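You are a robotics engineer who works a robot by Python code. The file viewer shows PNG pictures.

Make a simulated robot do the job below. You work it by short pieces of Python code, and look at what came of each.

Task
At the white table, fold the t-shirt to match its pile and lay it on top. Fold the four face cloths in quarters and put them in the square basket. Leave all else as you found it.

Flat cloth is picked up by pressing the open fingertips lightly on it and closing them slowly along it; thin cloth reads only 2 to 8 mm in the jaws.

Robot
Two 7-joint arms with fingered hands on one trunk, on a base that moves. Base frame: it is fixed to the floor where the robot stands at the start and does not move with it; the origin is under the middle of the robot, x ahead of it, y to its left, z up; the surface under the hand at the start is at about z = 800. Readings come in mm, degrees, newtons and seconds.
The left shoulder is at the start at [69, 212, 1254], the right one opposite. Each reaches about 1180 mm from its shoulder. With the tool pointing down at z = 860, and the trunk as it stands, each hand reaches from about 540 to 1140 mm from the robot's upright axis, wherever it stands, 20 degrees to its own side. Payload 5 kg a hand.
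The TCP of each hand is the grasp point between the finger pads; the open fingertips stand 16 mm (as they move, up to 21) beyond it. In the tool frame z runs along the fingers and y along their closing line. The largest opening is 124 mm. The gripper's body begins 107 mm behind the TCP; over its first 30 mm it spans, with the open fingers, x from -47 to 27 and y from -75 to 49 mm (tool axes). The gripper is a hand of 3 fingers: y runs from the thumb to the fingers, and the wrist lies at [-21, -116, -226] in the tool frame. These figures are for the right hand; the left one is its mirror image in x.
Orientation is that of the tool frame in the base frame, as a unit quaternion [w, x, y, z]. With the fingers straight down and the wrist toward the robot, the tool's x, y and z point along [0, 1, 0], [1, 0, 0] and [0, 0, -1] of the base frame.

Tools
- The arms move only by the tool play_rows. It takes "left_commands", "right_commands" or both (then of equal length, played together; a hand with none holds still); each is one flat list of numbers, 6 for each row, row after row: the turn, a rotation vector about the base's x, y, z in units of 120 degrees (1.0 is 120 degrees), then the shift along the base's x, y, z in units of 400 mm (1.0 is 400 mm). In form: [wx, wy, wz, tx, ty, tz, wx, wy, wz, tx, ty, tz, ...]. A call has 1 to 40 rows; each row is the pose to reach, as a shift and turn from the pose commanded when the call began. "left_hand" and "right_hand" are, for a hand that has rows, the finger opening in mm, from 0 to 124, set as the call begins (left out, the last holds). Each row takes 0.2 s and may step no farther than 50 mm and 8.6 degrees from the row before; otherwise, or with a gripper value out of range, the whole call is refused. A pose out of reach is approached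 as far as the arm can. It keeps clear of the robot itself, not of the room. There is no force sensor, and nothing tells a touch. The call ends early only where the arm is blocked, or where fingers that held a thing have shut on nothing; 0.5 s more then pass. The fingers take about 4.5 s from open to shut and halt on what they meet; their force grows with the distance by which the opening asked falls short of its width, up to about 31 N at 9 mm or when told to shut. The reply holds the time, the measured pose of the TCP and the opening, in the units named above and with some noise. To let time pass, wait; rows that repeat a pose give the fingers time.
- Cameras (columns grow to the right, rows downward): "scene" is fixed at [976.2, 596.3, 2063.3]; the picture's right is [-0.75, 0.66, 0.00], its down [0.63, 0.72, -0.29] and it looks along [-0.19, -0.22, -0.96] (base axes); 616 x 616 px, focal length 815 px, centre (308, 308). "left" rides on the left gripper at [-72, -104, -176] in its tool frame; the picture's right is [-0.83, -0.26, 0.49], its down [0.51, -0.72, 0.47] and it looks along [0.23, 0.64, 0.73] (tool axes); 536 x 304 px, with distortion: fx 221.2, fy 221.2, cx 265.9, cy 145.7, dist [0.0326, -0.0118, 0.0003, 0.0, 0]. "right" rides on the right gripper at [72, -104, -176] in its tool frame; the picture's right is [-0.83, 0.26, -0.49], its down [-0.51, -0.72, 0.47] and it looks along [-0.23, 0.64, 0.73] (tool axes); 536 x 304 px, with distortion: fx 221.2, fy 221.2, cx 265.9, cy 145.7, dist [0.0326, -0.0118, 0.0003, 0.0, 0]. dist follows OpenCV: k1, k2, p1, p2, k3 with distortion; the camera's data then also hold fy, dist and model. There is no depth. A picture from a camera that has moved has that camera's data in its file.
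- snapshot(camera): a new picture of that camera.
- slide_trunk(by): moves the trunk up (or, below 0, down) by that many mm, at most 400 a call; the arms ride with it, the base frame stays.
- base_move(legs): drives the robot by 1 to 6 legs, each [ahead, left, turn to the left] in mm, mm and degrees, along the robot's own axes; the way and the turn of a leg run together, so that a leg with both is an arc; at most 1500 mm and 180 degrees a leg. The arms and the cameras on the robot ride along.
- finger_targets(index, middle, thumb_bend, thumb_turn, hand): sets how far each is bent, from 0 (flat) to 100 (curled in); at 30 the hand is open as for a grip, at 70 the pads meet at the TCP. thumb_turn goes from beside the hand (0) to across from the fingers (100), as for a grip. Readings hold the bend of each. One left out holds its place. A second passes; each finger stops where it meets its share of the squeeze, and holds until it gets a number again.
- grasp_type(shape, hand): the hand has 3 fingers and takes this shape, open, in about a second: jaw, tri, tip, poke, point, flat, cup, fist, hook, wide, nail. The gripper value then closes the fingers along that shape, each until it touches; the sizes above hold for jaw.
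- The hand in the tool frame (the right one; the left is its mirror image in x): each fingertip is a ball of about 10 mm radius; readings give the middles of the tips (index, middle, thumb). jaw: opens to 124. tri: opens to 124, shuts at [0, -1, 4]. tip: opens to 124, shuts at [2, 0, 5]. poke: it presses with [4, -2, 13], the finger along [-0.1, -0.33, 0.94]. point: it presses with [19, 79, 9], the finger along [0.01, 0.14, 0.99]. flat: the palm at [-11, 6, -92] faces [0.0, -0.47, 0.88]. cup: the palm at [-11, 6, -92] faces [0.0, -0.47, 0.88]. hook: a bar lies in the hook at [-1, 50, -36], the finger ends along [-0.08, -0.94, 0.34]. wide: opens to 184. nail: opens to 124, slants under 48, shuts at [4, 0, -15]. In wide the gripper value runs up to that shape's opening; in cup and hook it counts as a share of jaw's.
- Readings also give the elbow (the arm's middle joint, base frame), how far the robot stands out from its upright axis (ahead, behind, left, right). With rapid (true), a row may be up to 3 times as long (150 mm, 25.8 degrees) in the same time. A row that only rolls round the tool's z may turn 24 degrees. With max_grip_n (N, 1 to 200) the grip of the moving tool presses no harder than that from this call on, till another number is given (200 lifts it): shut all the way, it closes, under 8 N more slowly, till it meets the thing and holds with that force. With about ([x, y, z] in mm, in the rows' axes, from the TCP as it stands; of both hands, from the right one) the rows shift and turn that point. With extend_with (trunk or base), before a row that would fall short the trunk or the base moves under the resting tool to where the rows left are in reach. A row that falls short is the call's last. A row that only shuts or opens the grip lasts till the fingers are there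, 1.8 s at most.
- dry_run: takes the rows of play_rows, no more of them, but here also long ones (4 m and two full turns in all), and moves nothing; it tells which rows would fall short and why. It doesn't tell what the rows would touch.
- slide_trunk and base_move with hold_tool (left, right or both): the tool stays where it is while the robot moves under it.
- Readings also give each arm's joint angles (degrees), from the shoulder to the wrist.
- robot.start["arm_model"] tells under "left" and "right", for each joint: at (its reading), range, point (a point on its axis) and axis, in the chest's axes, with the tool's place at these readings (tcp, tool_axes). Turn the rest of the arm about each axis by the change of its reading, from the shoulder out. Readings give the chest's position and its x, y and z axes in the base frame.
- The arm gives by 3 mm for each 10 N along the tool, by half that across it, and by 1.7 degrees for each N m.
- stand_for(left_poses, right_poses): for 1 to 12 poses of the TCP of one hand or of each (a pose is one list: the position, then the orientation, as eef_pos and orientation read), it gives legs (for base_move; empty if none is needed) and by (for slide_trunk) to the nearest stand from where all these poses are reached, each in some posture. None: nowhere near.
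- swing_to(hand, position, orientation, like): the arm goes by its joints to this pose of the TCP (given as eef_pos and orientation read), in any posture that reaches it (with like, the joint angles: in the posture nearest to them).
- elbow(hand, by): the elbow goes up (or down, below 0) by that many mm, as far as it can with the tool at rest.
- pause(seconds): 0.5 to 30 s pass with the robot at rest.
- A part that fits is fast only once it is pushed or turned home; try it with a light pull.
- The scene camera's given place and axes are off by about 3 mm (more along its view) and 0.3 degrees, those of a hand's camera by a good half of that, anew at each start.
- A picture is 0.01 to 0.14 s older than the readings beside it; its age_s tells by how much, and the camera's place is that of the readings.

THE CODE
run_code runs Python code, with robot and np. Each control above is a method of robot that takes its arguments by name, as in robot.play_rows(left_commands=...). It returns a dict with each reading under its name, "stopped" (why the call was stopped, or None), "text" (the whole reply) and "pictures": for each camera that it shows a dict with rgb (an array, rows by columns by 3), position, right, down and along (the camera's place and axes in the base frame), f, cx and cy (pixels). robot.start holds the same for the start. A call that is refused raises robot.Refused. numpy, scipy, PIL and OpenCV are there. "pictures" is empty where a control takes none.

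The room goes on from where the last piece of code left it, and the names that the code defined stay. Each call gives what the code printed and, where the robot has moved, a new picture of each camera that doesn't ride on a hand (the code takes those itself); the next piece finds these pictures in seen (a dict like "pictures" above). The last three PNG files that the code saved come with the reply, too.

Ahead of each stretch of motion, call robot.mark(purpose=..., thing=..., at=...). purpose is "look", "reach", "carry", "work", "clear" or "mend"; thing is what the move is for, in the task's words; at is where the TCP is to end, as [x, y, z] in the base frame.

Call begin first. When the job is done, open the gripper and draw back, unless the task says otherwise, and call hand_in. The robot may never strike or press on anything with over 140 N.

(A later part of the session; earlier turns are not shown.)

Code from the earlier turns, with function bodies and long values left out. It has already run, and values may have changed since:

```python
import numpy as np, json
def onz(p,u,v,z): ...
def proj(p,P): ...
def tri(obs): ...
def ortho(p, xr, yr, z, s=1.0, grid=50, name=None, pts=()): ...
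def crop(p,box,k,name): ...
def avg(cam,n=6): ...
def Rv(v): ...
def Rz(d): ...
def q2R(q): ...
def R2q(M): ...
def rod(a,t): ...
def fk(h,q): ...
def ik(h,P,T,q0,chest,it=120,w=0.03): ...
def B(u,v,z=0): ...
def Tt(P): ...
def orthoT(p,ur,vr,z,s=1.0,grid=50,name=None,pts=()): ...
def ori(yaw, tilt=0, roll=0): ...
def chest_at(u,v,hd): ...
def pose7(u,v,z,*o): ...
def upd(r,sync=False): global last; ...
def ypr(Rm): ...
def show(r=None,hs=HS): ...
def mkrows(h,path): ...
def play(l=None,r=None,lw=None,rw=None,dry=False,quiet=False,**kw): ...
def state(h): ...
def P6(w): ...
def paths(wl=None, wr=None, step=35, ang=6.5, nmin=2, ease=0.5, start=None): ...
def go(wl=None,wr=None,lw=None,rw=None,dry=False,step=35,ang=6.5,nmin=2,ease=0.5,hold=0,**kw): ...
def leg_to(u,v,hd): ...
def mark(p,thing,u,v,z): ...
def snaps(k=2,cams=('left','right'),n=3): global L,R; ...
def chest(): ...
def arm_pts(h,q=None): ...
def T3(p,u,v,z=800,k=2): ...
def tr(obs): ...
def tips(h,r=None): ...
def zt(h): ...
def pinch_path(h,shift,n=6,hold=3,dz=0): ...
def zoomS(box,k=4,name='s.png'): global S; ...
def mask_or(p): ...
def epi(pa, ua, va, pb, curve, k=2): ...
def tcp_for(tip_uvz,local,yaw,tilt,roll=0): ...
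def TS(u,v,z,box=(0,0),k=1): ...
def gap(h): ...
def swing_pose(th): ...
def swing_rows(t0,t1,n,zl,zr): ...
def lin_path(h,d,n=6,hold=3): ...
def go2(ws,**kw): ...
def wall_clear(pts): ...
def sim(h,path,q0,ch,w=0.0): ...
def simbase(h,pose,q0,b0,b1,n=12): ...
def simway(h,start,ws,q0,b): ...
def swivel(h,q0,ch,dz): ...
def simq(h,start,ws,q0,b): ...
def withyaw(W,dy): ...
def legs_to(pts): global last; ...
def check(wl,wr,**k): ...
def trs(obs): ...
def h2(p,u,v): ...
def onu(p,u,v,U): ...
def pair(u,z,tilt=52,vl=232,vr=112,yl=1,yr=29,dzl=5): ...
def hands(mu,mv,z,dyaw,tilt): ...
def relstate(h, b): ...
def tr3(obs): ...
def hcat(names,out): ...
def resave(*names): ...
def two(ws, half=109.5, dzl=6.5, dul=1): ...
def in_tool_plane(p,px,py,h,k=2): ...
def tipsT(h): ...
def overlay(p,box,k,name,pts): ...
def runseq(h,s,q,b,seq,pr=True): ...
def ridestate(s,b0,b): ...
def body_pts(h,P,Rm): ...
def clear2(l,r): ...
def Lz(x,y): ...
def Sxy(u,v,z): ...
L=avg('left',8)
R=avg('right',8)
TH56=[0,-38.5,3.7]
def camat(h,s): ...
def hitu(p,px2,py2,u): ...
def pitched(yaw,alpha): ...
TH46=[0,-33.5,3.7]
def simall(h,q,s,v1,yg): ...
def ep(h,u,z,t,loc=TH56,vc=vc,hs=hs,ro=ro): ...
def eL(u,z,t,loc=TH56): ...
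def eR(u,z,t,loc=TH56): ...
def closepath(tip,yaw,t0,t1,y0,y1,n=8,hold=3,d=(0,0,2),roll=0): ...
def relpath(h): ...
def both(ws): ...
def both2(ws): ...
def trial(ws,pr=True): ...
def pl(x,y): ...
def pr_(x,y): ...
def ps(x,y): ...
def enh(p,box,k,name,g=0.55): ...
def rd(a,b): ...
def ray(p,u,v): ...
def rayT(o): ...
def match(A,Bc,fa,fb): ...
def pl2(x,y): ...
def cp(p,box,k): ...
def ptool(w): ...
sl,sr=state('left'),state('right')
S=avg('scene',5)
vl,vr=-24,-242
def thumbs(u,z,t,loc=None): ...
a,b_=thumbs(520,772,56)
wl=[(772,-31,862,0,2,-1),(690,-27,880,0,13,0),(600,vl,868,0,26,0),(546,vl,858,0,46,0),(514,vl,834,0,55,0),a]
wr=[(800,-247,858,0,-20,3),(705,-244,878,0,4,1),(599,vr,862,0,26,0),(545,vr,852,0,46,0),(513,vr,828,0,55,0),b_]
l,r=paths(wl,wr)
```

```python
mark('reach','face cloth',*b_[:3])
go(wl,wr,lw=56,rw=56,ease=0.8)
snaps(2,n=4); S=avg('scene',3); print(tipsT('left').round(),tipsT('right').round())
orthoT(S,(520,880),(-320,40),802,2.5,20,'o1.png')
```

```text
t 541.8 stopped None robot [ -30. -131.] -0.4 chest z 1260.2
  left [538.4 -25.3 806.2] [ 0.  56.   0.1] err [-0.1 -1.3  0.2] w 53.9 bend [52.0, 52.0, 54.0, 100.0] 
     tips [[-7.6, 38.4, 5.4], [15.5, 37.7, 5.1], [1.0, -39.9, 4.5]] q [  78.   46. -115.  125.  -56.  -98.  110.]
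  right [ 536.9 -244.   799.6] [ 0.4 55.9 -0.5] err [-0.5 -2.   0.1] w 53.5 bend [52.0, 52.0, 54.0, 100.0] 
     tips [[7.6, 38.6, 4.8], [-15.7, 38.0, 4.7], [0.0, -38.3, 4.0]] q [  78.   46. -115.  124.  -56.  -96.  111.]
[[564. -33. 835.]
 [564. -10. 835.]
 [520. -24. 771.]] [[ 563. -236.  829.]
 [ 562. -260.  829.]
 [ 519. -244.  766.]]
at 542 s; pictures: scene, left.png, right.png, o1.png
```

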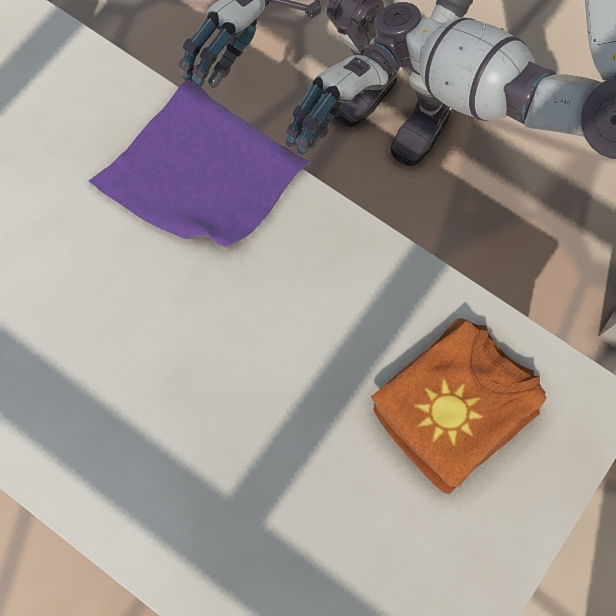

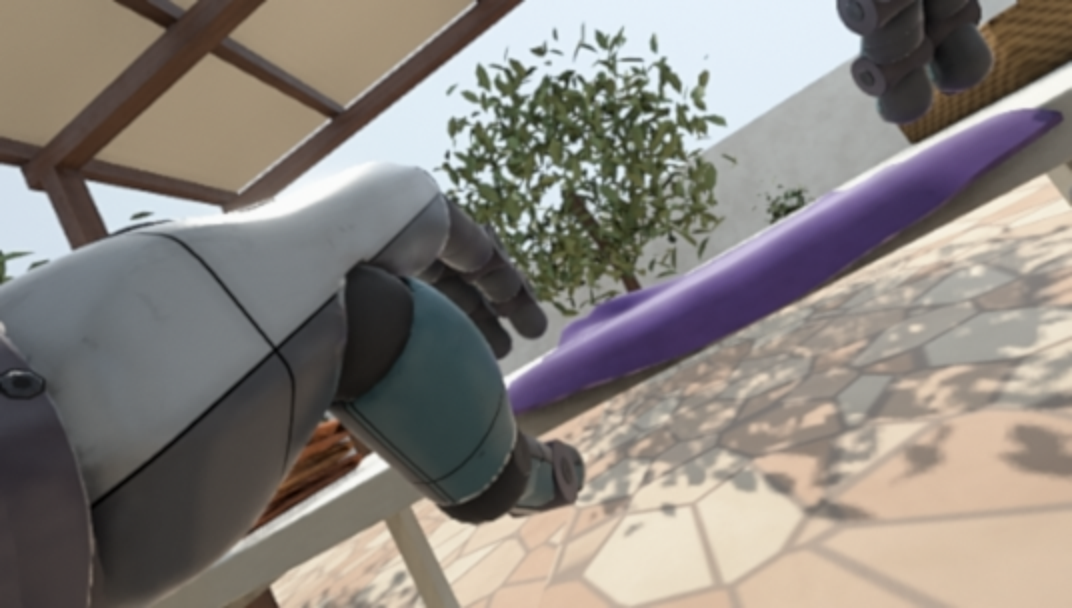

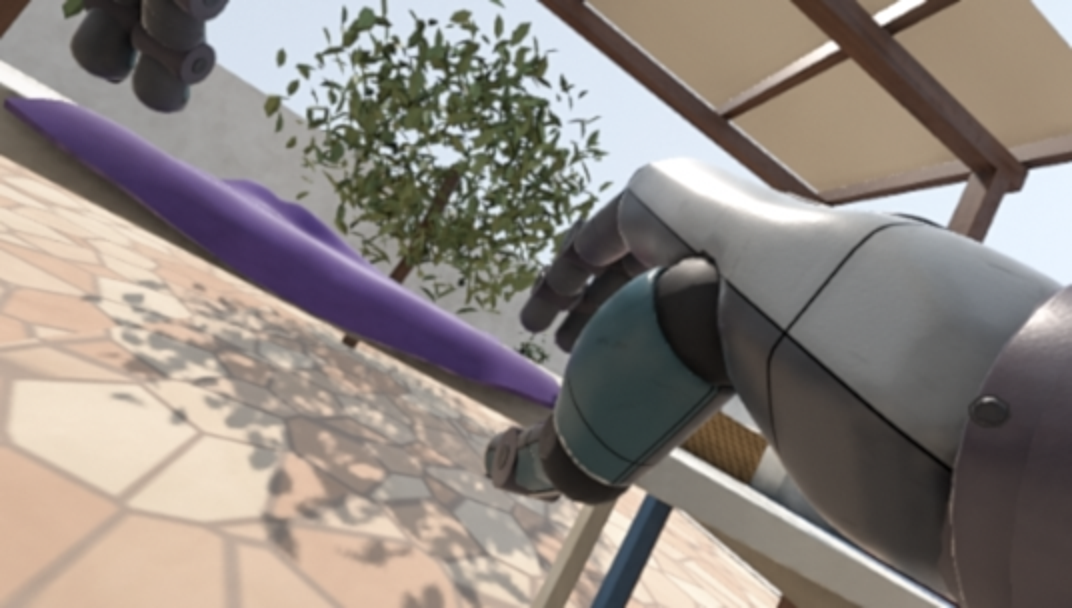

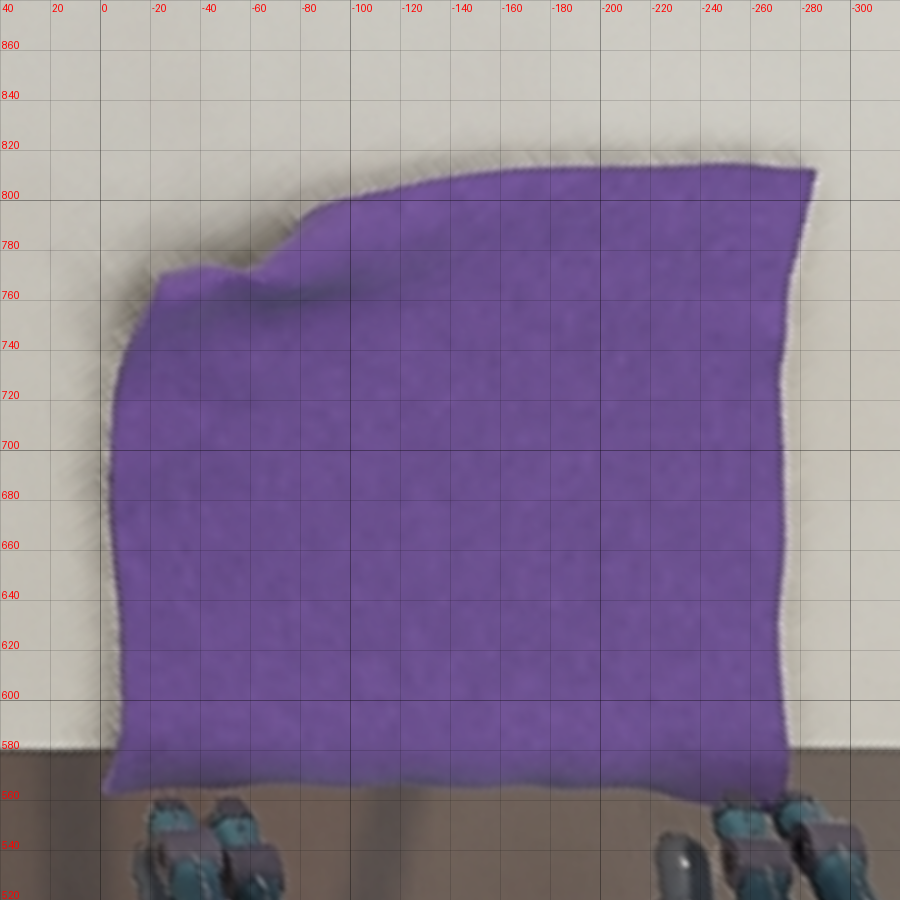

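```python
l4=cp(L,(0,0),2); r4=cp(R,(0,0),2)
Lc=[(515,414),(560,398),(610,381),(660,365),(700,349),(760,318),(830,277),(900,232),(950,202),(985,172),(1025,145),(1060,120)]
Rc=[(8,105),(35,128),(70,153),(110,180),(160,218),(220,262),(280,297),(340,328),(400,352),(450,372),(500,388),(552,408)]
for x in Lc: print('L',x,hitu(L,*x,564).round(),end='; ')
print()
for x in Rc: print('R',x,hitu(R,*x,563).round(),end='; ')
print()
match(Lc,Rc,l4,r4)
crop(L,(220,130,400,280),6,'a.png'); crop(R,(150,130,330,280),6,'b.png')
```

```text
L (515, 414) [564.  -1. 795.]; L (560, 398) [564. -28. 791.]; L (610, 381) [564. -56. 787.]; L (660, 365) [564. -82. 782.]; L (700, 349) [ 564. -102.  780.]; L (760, 318) [ 564. -133.  780.]; L (830, 277) [ 564. -167.  783.]; L (900, 232) [ 564. -199.  786.]; L (950, 202) [ 564. -220.  787.]; L (985, 172) [ 564. -236.  792.]; L (1025, 145) [ 564. -252.  794.]; L (1060, 120) [ 564. -266.  796.]; 
R (8, 105) [563.  -0. 794.]; R (35, 128) [563. -12. 791.]; R (70, 153) [563. -26. 789.]; R (110, 180) [563. -43. 787.]; R (160, 218) [563. -66. 783.]; R (220, 262) [563. -95. 778.]; R (280, 297) [ 563. -123.  777.]; R (340, 328) [ 563. -153.  777.]; R (400, 352) [ 563. -183.  780.]; R (450, 372) [ 563. -210.  783.]; R (500, 388) [ 563. -238.  788.]; R (552, 408) [ 563. -269.  792.]; 
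(515, 414) [[164.0, -171.0, 836.0]]
(560, 398) [[502.0, -47.0, 799.0], [76.0, -178.0, 849.0]]
(610, 381) [[484.0, -70.0, 798.0], [-247.0, -207.0, 898.0]]
(660, 365) [[501.0, -86.0, 792.0], [1537.0, -10.0, 631.0]]
(700, 349) [[474.0, -101.0, 795.0], [819.0, -106.0, 739.0]]
(760, 318) [[417.0, -111.0, 805.0], [704.0, -153.0, 757.0]]
(830, 277) [[651.0, -192.0, 769.0]]
(900, 232) [[638.0, -231.0, 776.0]]
(950, 202) [[596.0, -237.0, 783.0]]
(985, 172) [[628.0, -274.0, 784.0]]
(1025, 145) [[626.0, -294.0, 787.0]]
(1060, 120) ('min', array([ 574., -274.,  793.]), np.float64(3.5))
at 542 s; pictures: a.png, b.png
```

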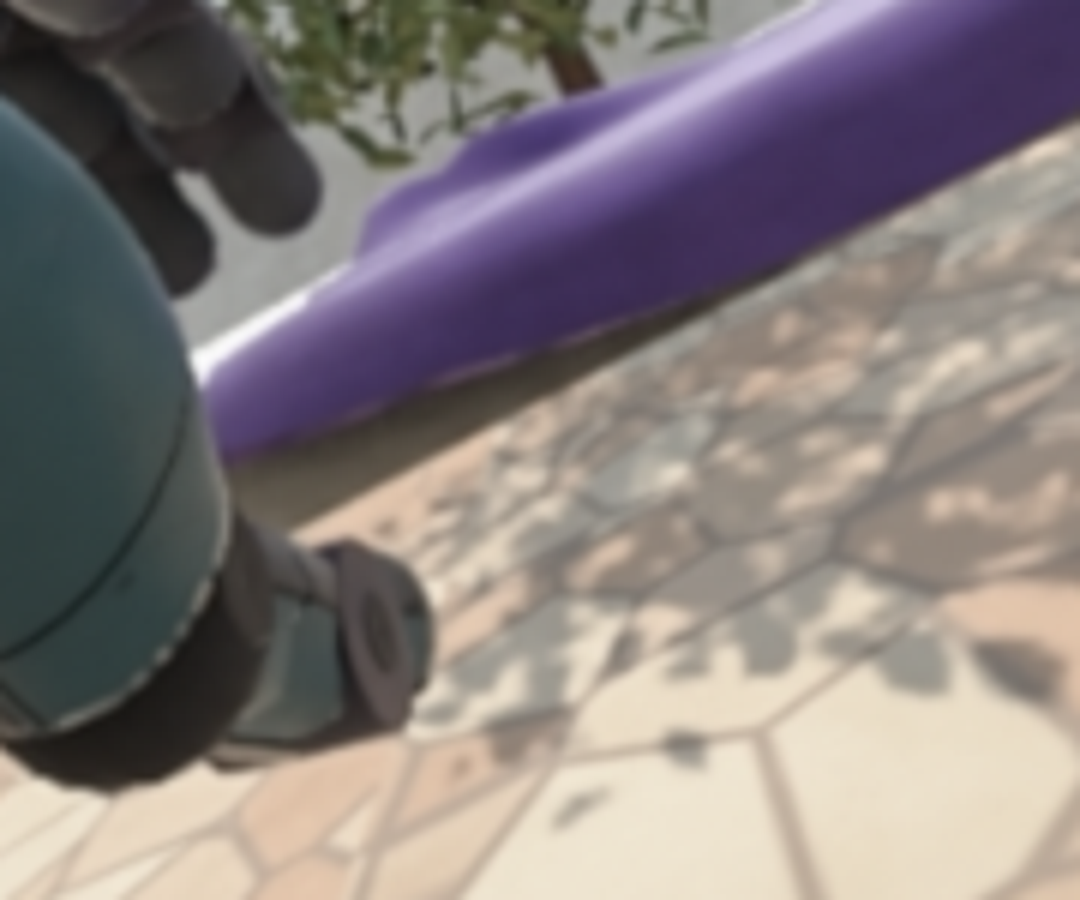

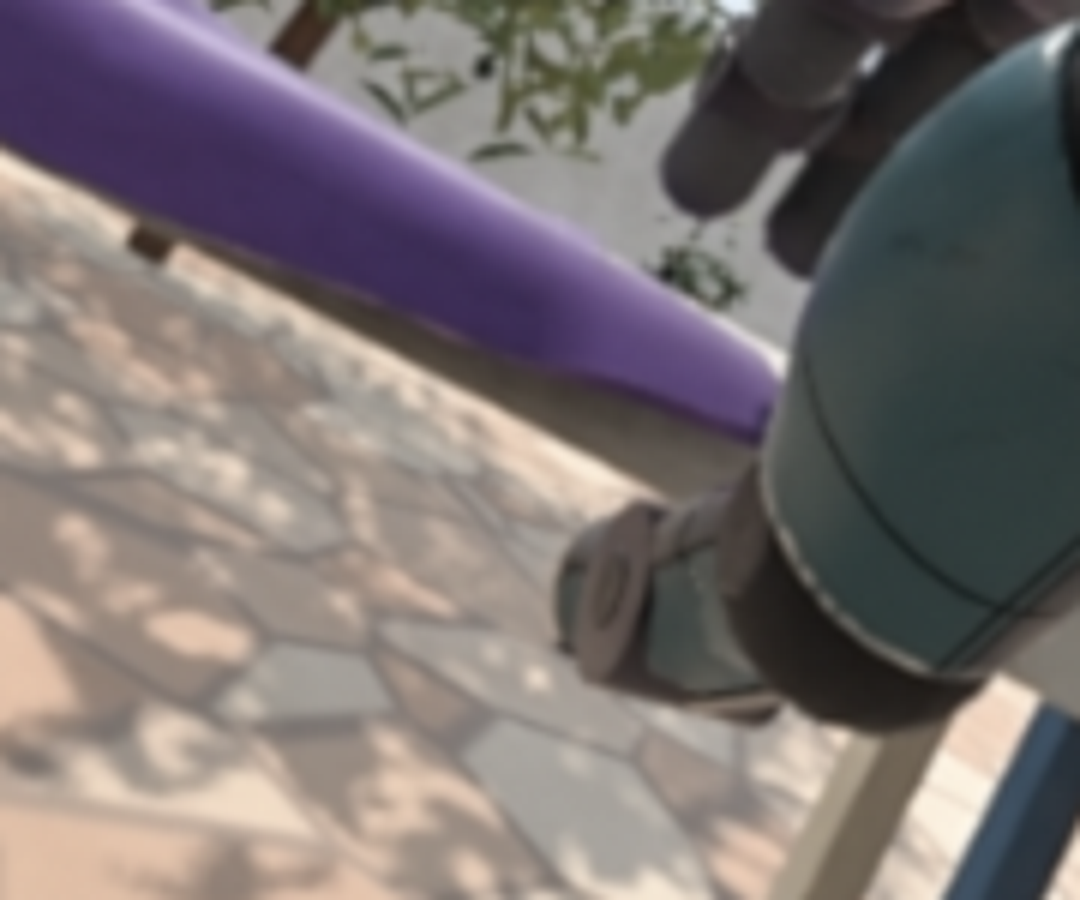

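```python
W=[thumbs(545,771,56),thumbs(565,773,56),thumbs(565,799,56),thumbs(569,812,57)]
go([w[0] for w in W],[w[1] for w in W],step=14,ease=0.6,quiet=True)
print(tipsT('left').round(),tipsT('right').round())
snaps(2,n=2); crop(L,(220,130,400,280),4,'a.png'); crop(R,(150,130,330,280),4,'b.png'); hcat(['a.png','b.png'],'c.png')
```

```text
[[612. -33. 876.]
 [611. -10. 876.]
 [568. -24. 811.]] [[ 610. -236.  870.]
 [ 610. -259.  869.]
 [ 567. -244.  806.]]
at 544 s; pictures: scene, a.png, b.png, c.png
```

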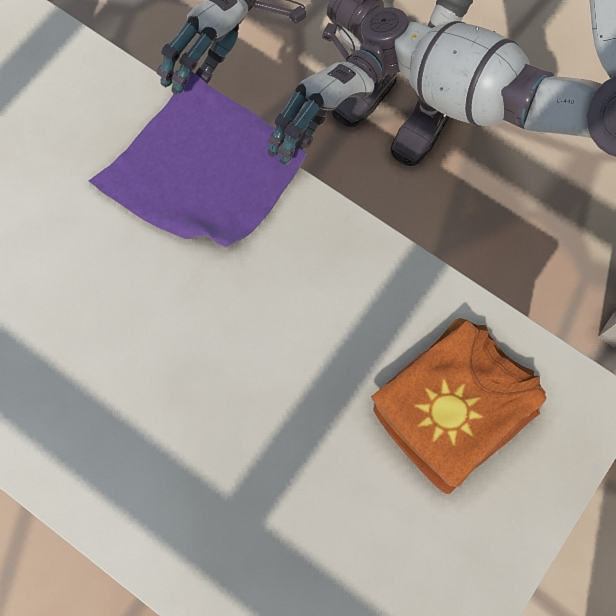

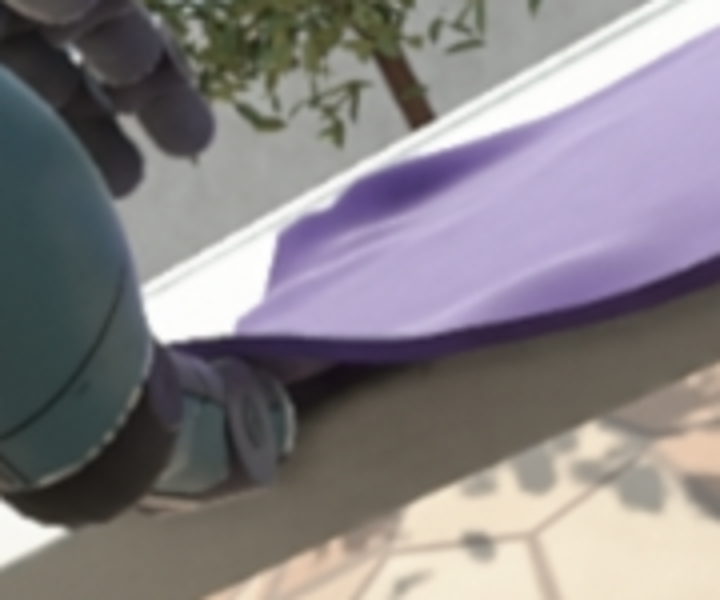

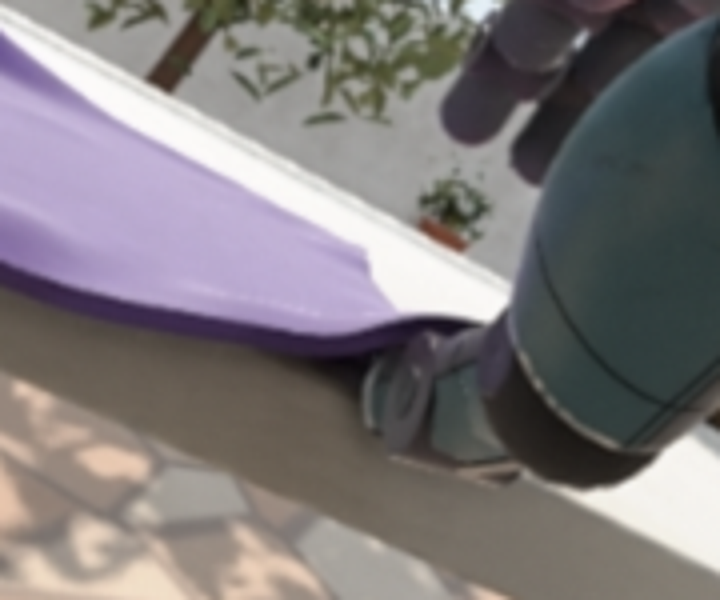

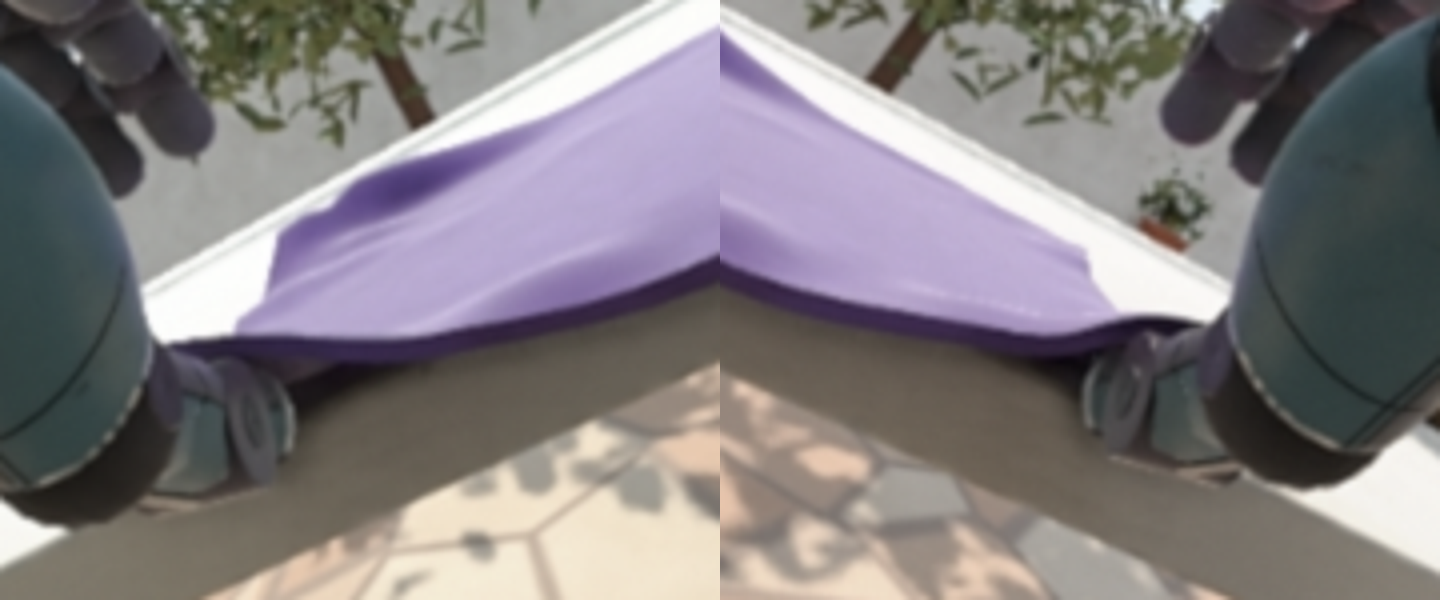

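```python
play(closepath((569,vl,812),0,57,55,-38.5,-14),closepath((568,vr,805.5),0,57,55,-38.5,-14),lw=0,rw=0)
print(gap('left'),gap('right'),state('left'),state('right'))
snaps(2,n=2); crop(L,(220,130,400,280),4,'a.png'); crop(R,(150,130,330,280),4,'b.png'); hcat(['a.png','b.png'],'c.png')
```

```text
t 546.5 stopped None robot [ -30. -131.] -0.4 chest z 1260.2
  left [573.4 -25.6 828.3] [-0.2 55.2  0.2] err [-0.3 -1.6  0.5] w 0.0 bend [69.0, 71.0, 70.0, 100.0] 
     tips [[-7.5, 5.6, 6.1], [15.0, 4.0, 3.6], [-0.1, -13.5, 4.0]] q [  81.   47. -112.  125.  -51.  -94.  110.]
  right [ 572.2 -242.9  821.4] [-0.3 54.9  0.2] err [-0.6 -0.9  0.1] w 0.0 bend [68.0, 71.0, 70.0, 100.0] 
     tips [[7.9, 9.5, 6.0], [-16.5, 5.5, 6.1], [0.9, -10.8, 5.1]] q [  81.   46. -112.  124.  -51.  -93.  110.]
[20.6 23.1] [21.5 23.9] [ 5.73753462e+02 -2.40000000e+01  8.27762434e+02  3.53758792e-16
  5.50000000e+01  1.49159413e-16] [ 5.72753462e+02 -2.42000000e+02  8.21262434e+02  3.53758792e-16
  5.50000000e+01  1.49159413e-16]
at 547 s; pictures: scene, a.png, b.png, c.png
```

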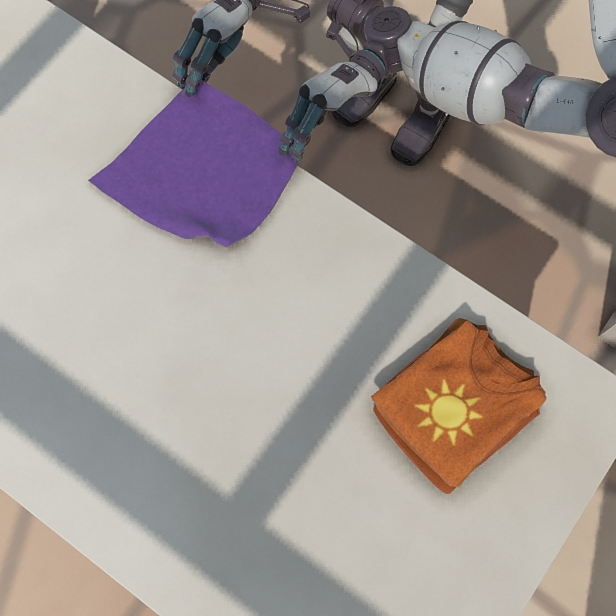

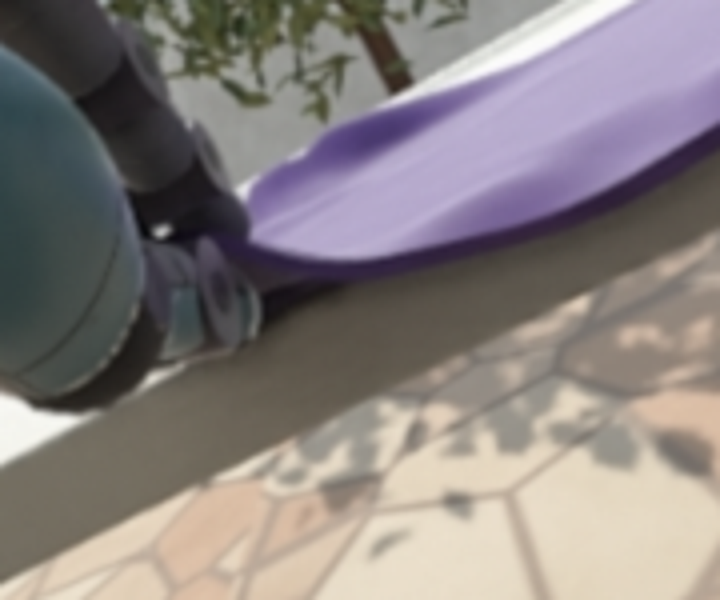

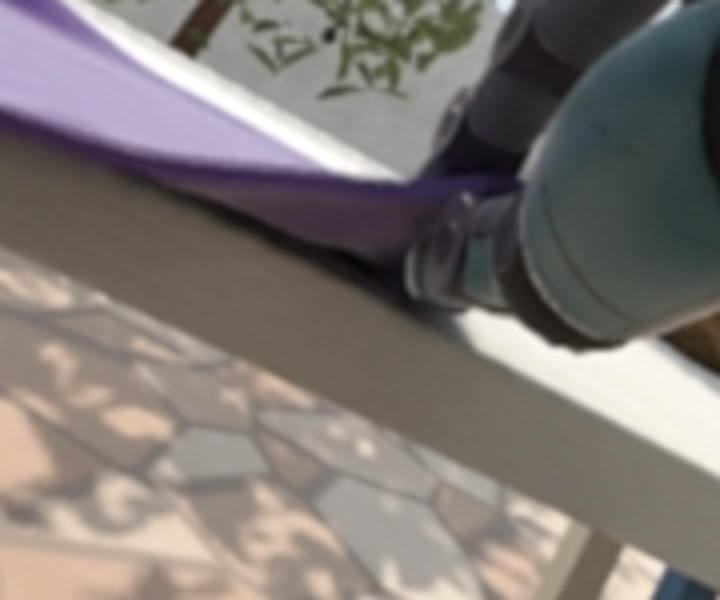

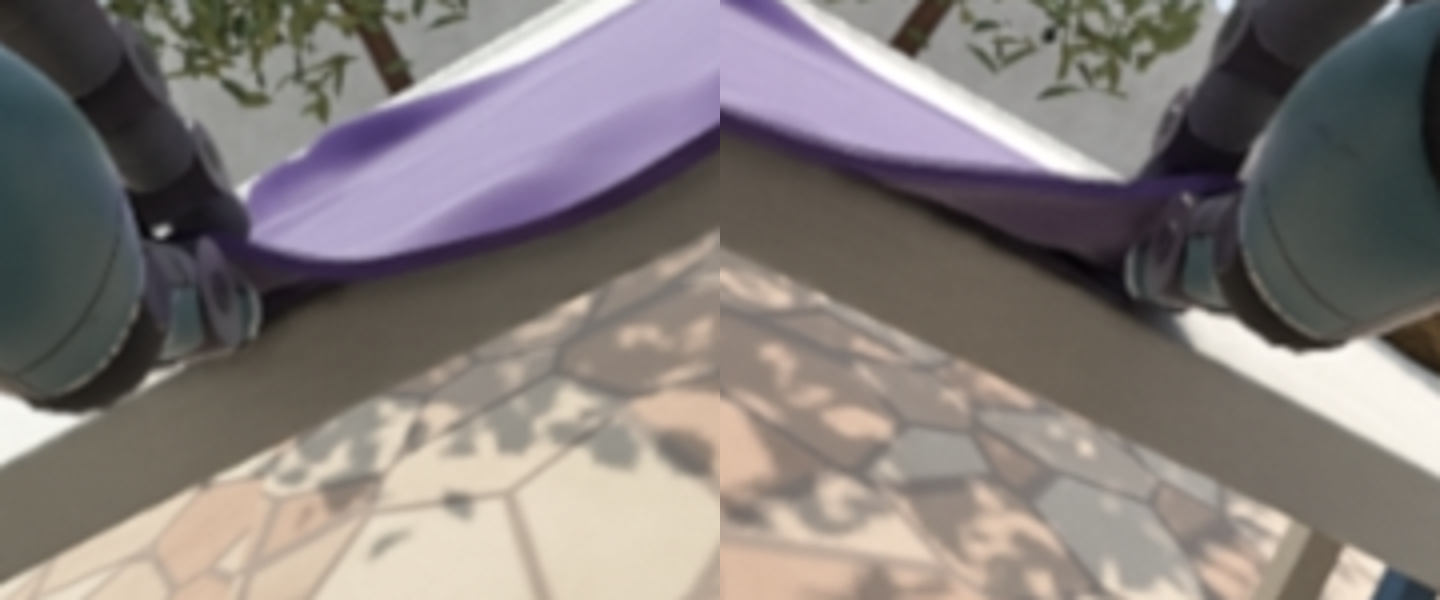

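```python
def two2(ws): return [(u,vl,z,0,t) for u,z,t in ws],[(u-1,vr,z-6.5,0,t) for u,z,t in ws]
wl,wr=two2([(579,852,53),(612,912,42),(690,990,25),(780,1050,10),(830,1076,4)])
check(wl,wr); d=go(wl,wr,dry=True)
if 'every row is in reach' in d['text']:
    mark('work','face cloth',*wr[-1][:3])
    go(wl,wr,step=28,ease=0.9); print(gap('left'),gap('right'))
```

```text
left 11 err 0.0 wall 196 j4 134.0 q [118.  39. -88.  97.  56. -72.  63.] elb [ 436.  353. 1267.]
right 11 err 0.0 wall 885 j4 134.0 q [118.  38. -89.  96.  56. -71.  63.] elb [ 430. -616. 1266.]
cams 74
every row is in reach
left fingertips at the last pose, as now bent (base frame): [[824.0, 148.0, 1071.0], [815.0, 171.0, 1073.0], [805.0, 151.0, 1072.0]]
right fingertips at the last pose, as now bent (base frame): [[870.0, -48.0, 1065.0], [866.0, -73.0, 1066.0], [856.0, -58.0, 1066.0]]
t 551.1 stopped None robot [ -30. -131.] -0.4 chest z 1259.3
  left [ 830.6  -24.9 1076. ] [-0.3  4.  -0. ] err [ 0.6 -0.9  0. ] w 0.0 bend [70.0, 72.0, 70.0, 100.0] 
     tips [[-9.3, 4.7, 6.4], [14.7, 3.2, 2.7], [-0.9, -13.0, 3.7]] q [118.  39. -88.  97.  56. -72.  63.]
  right [ 828.1 -242.9 1069.6] [-0.1  4.2  0.1] err [-0.9 -0.9  0.1] w 0.0 bend [67.0, 72.0, 70.0, 100.0] 
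     tips [[7.5, 11.8, 6.0], [-16.7, 0.5, 3.8], [1.2, -5.6, 3.9]] q [118.  39. -88.  97.  56. -72.  63.]
[19.8 22.5] [18.6 18.9]
at 551 s; pictures: scene
```

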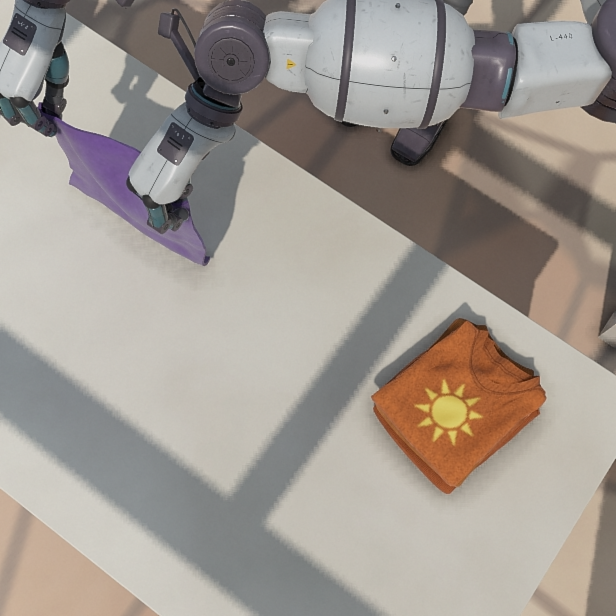

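```python
snaps(2,n=2); S=avg('scene',2); crop(S,(0,80,280,360),4,'s.png')
```

```text
at 553 s; pictures: left.png, right.png, s.png
```

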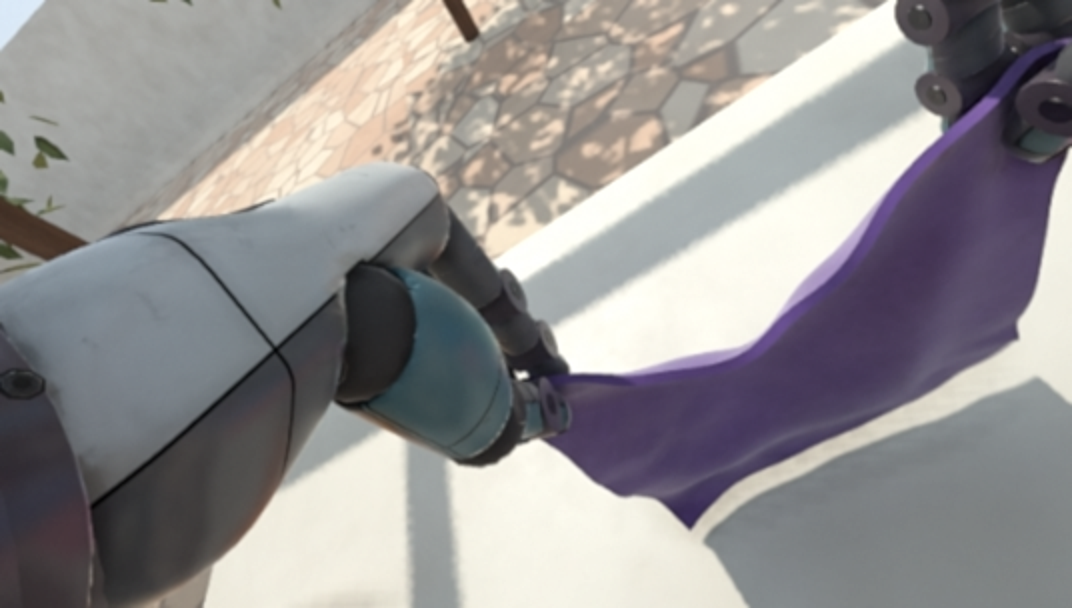

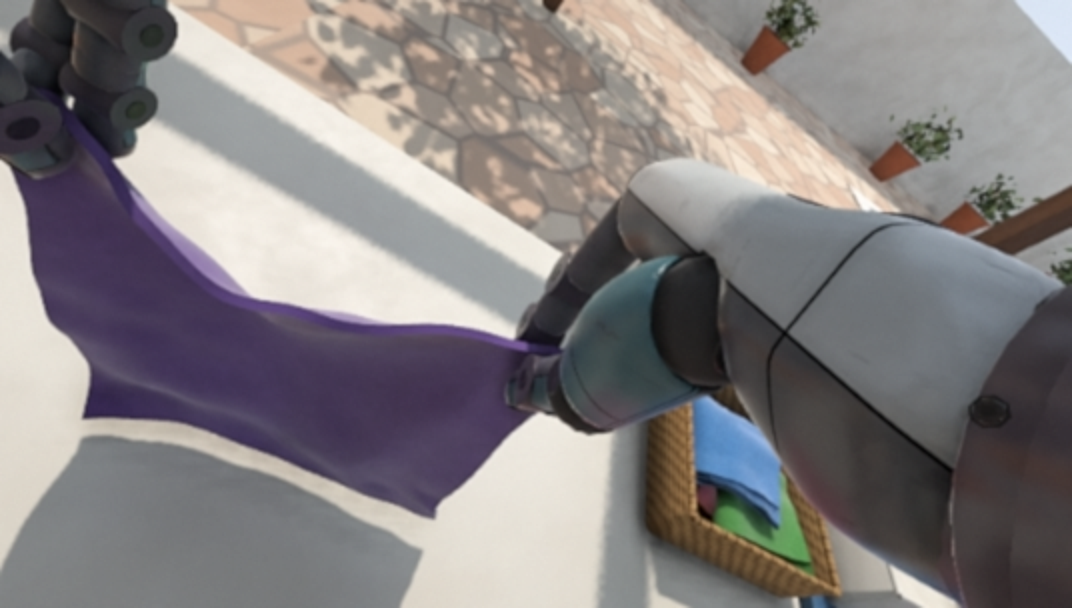

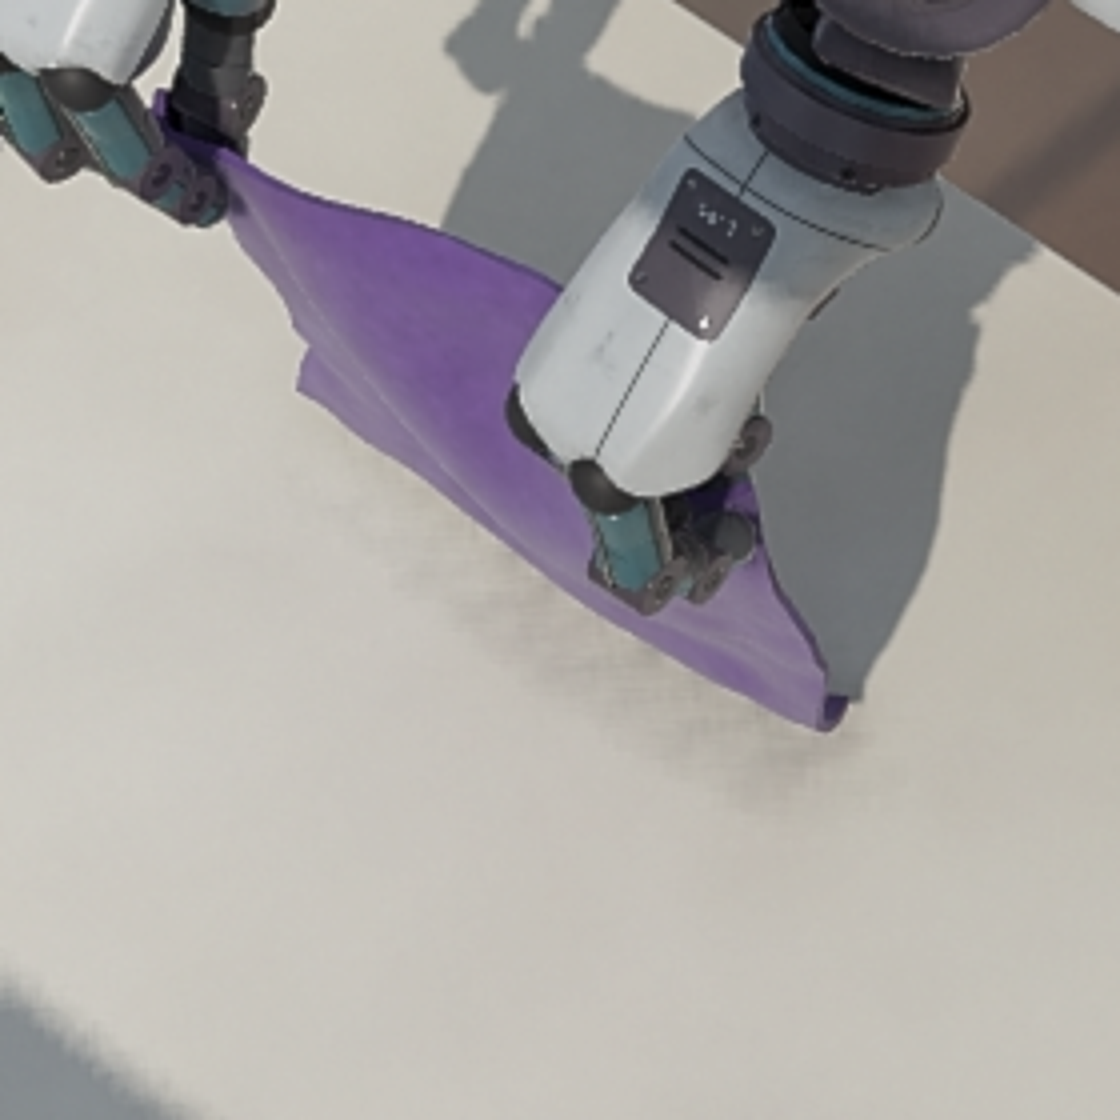

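```python
l4=cp(L,(0,0),2); r4=cp(R,(0,0),2); s4=cp(S,(0,80),4)
for n,o in dict(BL=[l4(691,530),r4(84,418),s4(848,698)],BR=[l4(1018,338),r4(436,519),s4(297,390)],bendL=[l4(625,497),r4(52,322)],mid=[l4(750,345),r4(245,297)]).items():
    X,e=tri(o); print(n,Tt(X).round(1),e)
wl,wr=two2([(872,1048,2),(930,990,0),(985,932,0)])
check(wl,wr)
```

```text
BL [799.8 -26.7 825.4] [5.4, 4.8, 0.8]
BR [ 827.8 -290.6  835.7] [4.5, 5.6, 1.2]
bendL [826.9   3.8 883.7] [1.5, 1.5]
mid [ 804.2 -119.  1061.6] [0.2, 0.2]
left 7 err 0.0 wall 322 j4 93.0 q [110.  23. -89.  59.  60. -57.  45.] elb [ 494.  230. 1198.]
right 7 err 0.0 wall 961 j4 93.0 q [109.  22. -90.  58.  61. -56.  44.] elb [ 490. -490. 1195.]
cams 74
at 553 s; pictures: none, as the robot has not moved
```

```python
vl,vr=-22,-245
wl,wr=two2([(858,1048,2),(915,998,0),(980,928,0)])
mark('work','face cloth',*wr[-1][:3])
go(wl,wr,step=26,ease=0.7); print(gap('left'),gap('right'))
snaps(2,n=3); S=avg('scene',3); orthoT(S,(700,1060),(-320,40),802,2.5,20,'o1.png')
```

```text
t 554.9 stopped None robot [ -31. -131.] -0.4 chest z 1259.5
  left [979.9 -22.3 928.7] [0.  0.1 0.1] err [-0.1 -0.3  0.7] w 0.0 bend [70.0, 72.0, 70.0, 100.0] 
     tips [[-9.3, 4.7, 6.4], [14.7, 3.2, 2.7], [-0.9, -13.0, 3.7]] q [109.  24. -89.  60.  59. -57.  46.]
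  right [ 978.1 -246.5  922.3] [0.  0.1 0.1] err [-0.9 -1.5  0.8] w 0.0 bend [67.0, 72.0, 70.0, 100.0] 
     tips [[7.5, 11.8, 6.0], [-16.7, 0.5, 3.8], [1.2, -5.6, 3.9]] q [109.  23. -89.  59.  60. -56.  45.]
[19.8 22.5] [18.6 18.9]
at 555 s; pictures: scene, left.png, right.png, o1.png
```

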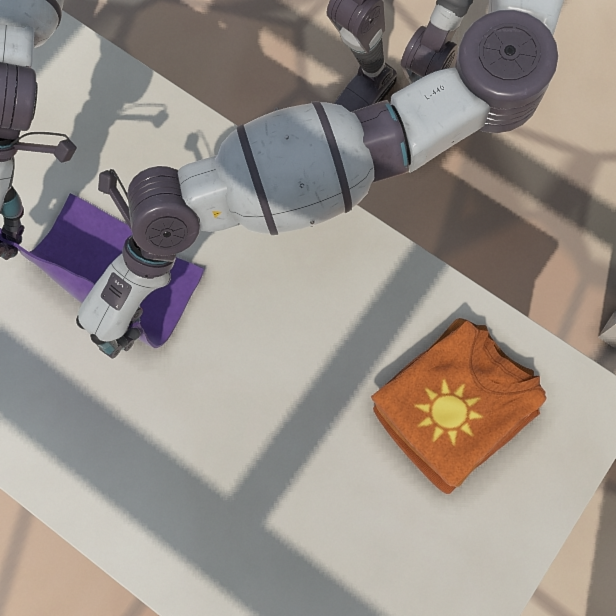

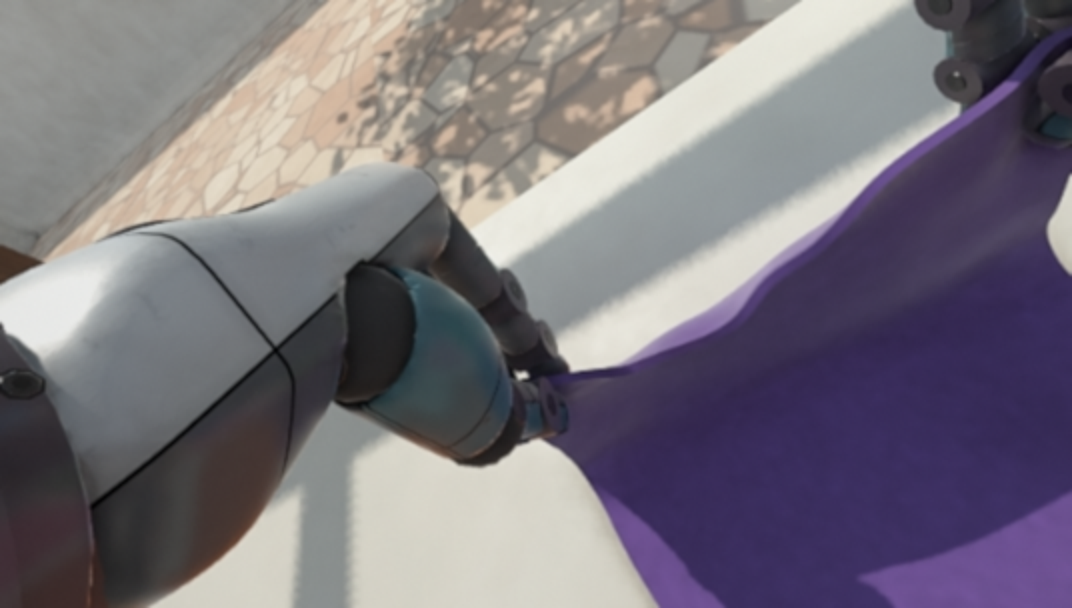

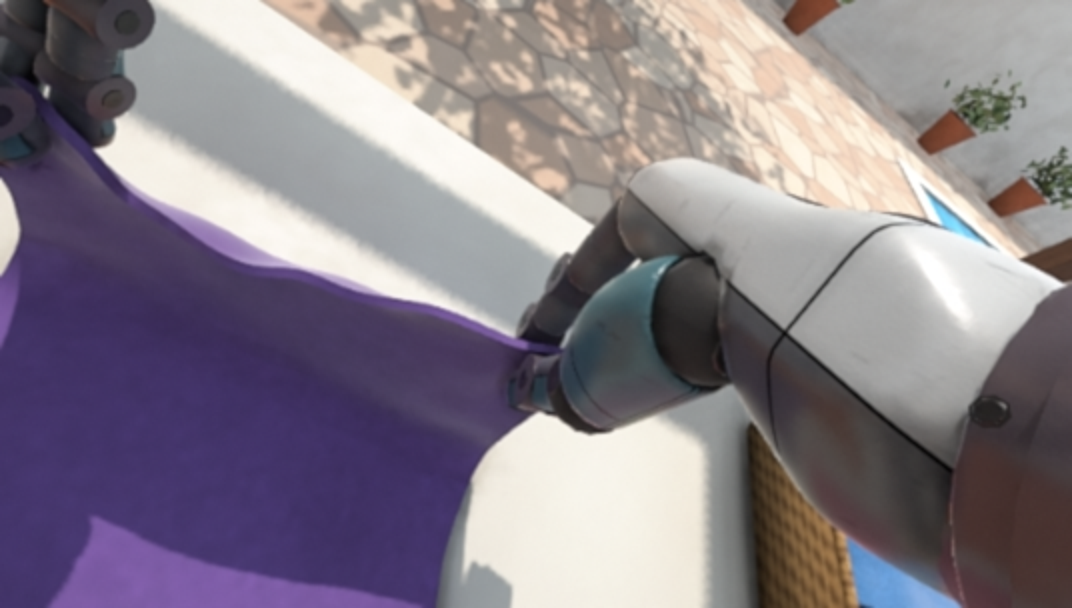

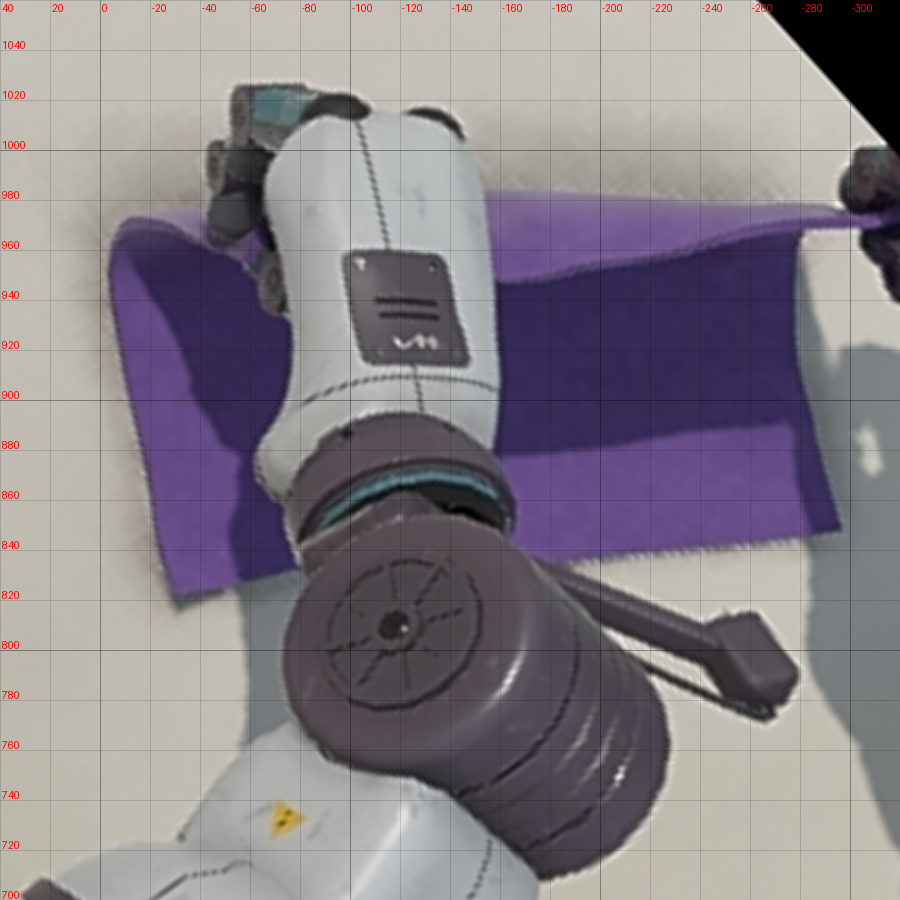

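```python
wl=[(945,-31,922,3,7),(905,-38,903,5,18),(872,-42,872,6,28),(858,-43,848,6,34)]
wr=[(958,-253,915,3,7),(927,-259,896,5,18),(900,-263,865,6,28),(887,-264,841.5,6,34)]
check(wl,wr); l,r=paths(wl,wr); print(clear2(l,r)); d=go(wl,wr,dry=True)
if 'every row is in reach' in d['text']:
    mark('work','face cloth',*wr[-1][:3])
    go(wl,wr,step=20,ang=5,ease=0.8); print(gap('left'),gap('right'))
    snaps(2,n=3); S=avg('scene',3); orthoT(S,(700,1060),(-340,20),802,2.5,20,'o1.png')
```

```text
left 6 err 0.0 wall 330 j4 96.0 q [ 96.  35. -97.  96.  -5. -68. 101.] elb [ 429.  323. 1107.]
right 6 err 0.0 wall 961 j4 91.0 q [ 89.  40. -86.  91.  -7. -45.  89.] elb [ 381. -627. 1075.]
cams 78
18
every row is in reach
left fingertips at the last pose, as now bent (base frame): [[857.0, 137.0, 846.0], [845.0, 158.0, 847.0], [839.0, 139.0, 838.0]]
right fingertips at the last pose, as now bent (base frame): [[932.0, -55.0, 843.0], [931.0, -82.0, 839.0], [921.0, -67.0, 836.0]]
t 557.5 stopped None robot [ -31. -131.] -0.4 chest z 1260.4
  left [857.3 -43.4 848.3] [ 5.9 34.   0.2] err [-0.7 -0.4  0.3] w 0.0 bend [69.0, 72.0, 70.0, 100.0] 
     tips [[-9.3, 4.7, 6.4], [14.4, 1.9, 3.4], [-0.6, -12.5, 4.2]] q [ 95.  35. -96.  96.  -5. -68. 100.]
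  right [ 885.6 -265.5  842.1] [ 5.8 33.9  0.1] err [-1.4 -1.5  0.6] w 0.0 bend [68.0, 72.0, 70.0, 100.0] 
     tips [[7.8, 10.6, 6.0], [-16.7, 0.5, 3.8], [-0.8, -5.4, 3.6]] q [ 88.  40. -85.  92.  -7. -45.  89.]
[19.4 20.8] [18.3 17. ]
at 558 s; pictures: scene, left.png, right.png, o1.png
```

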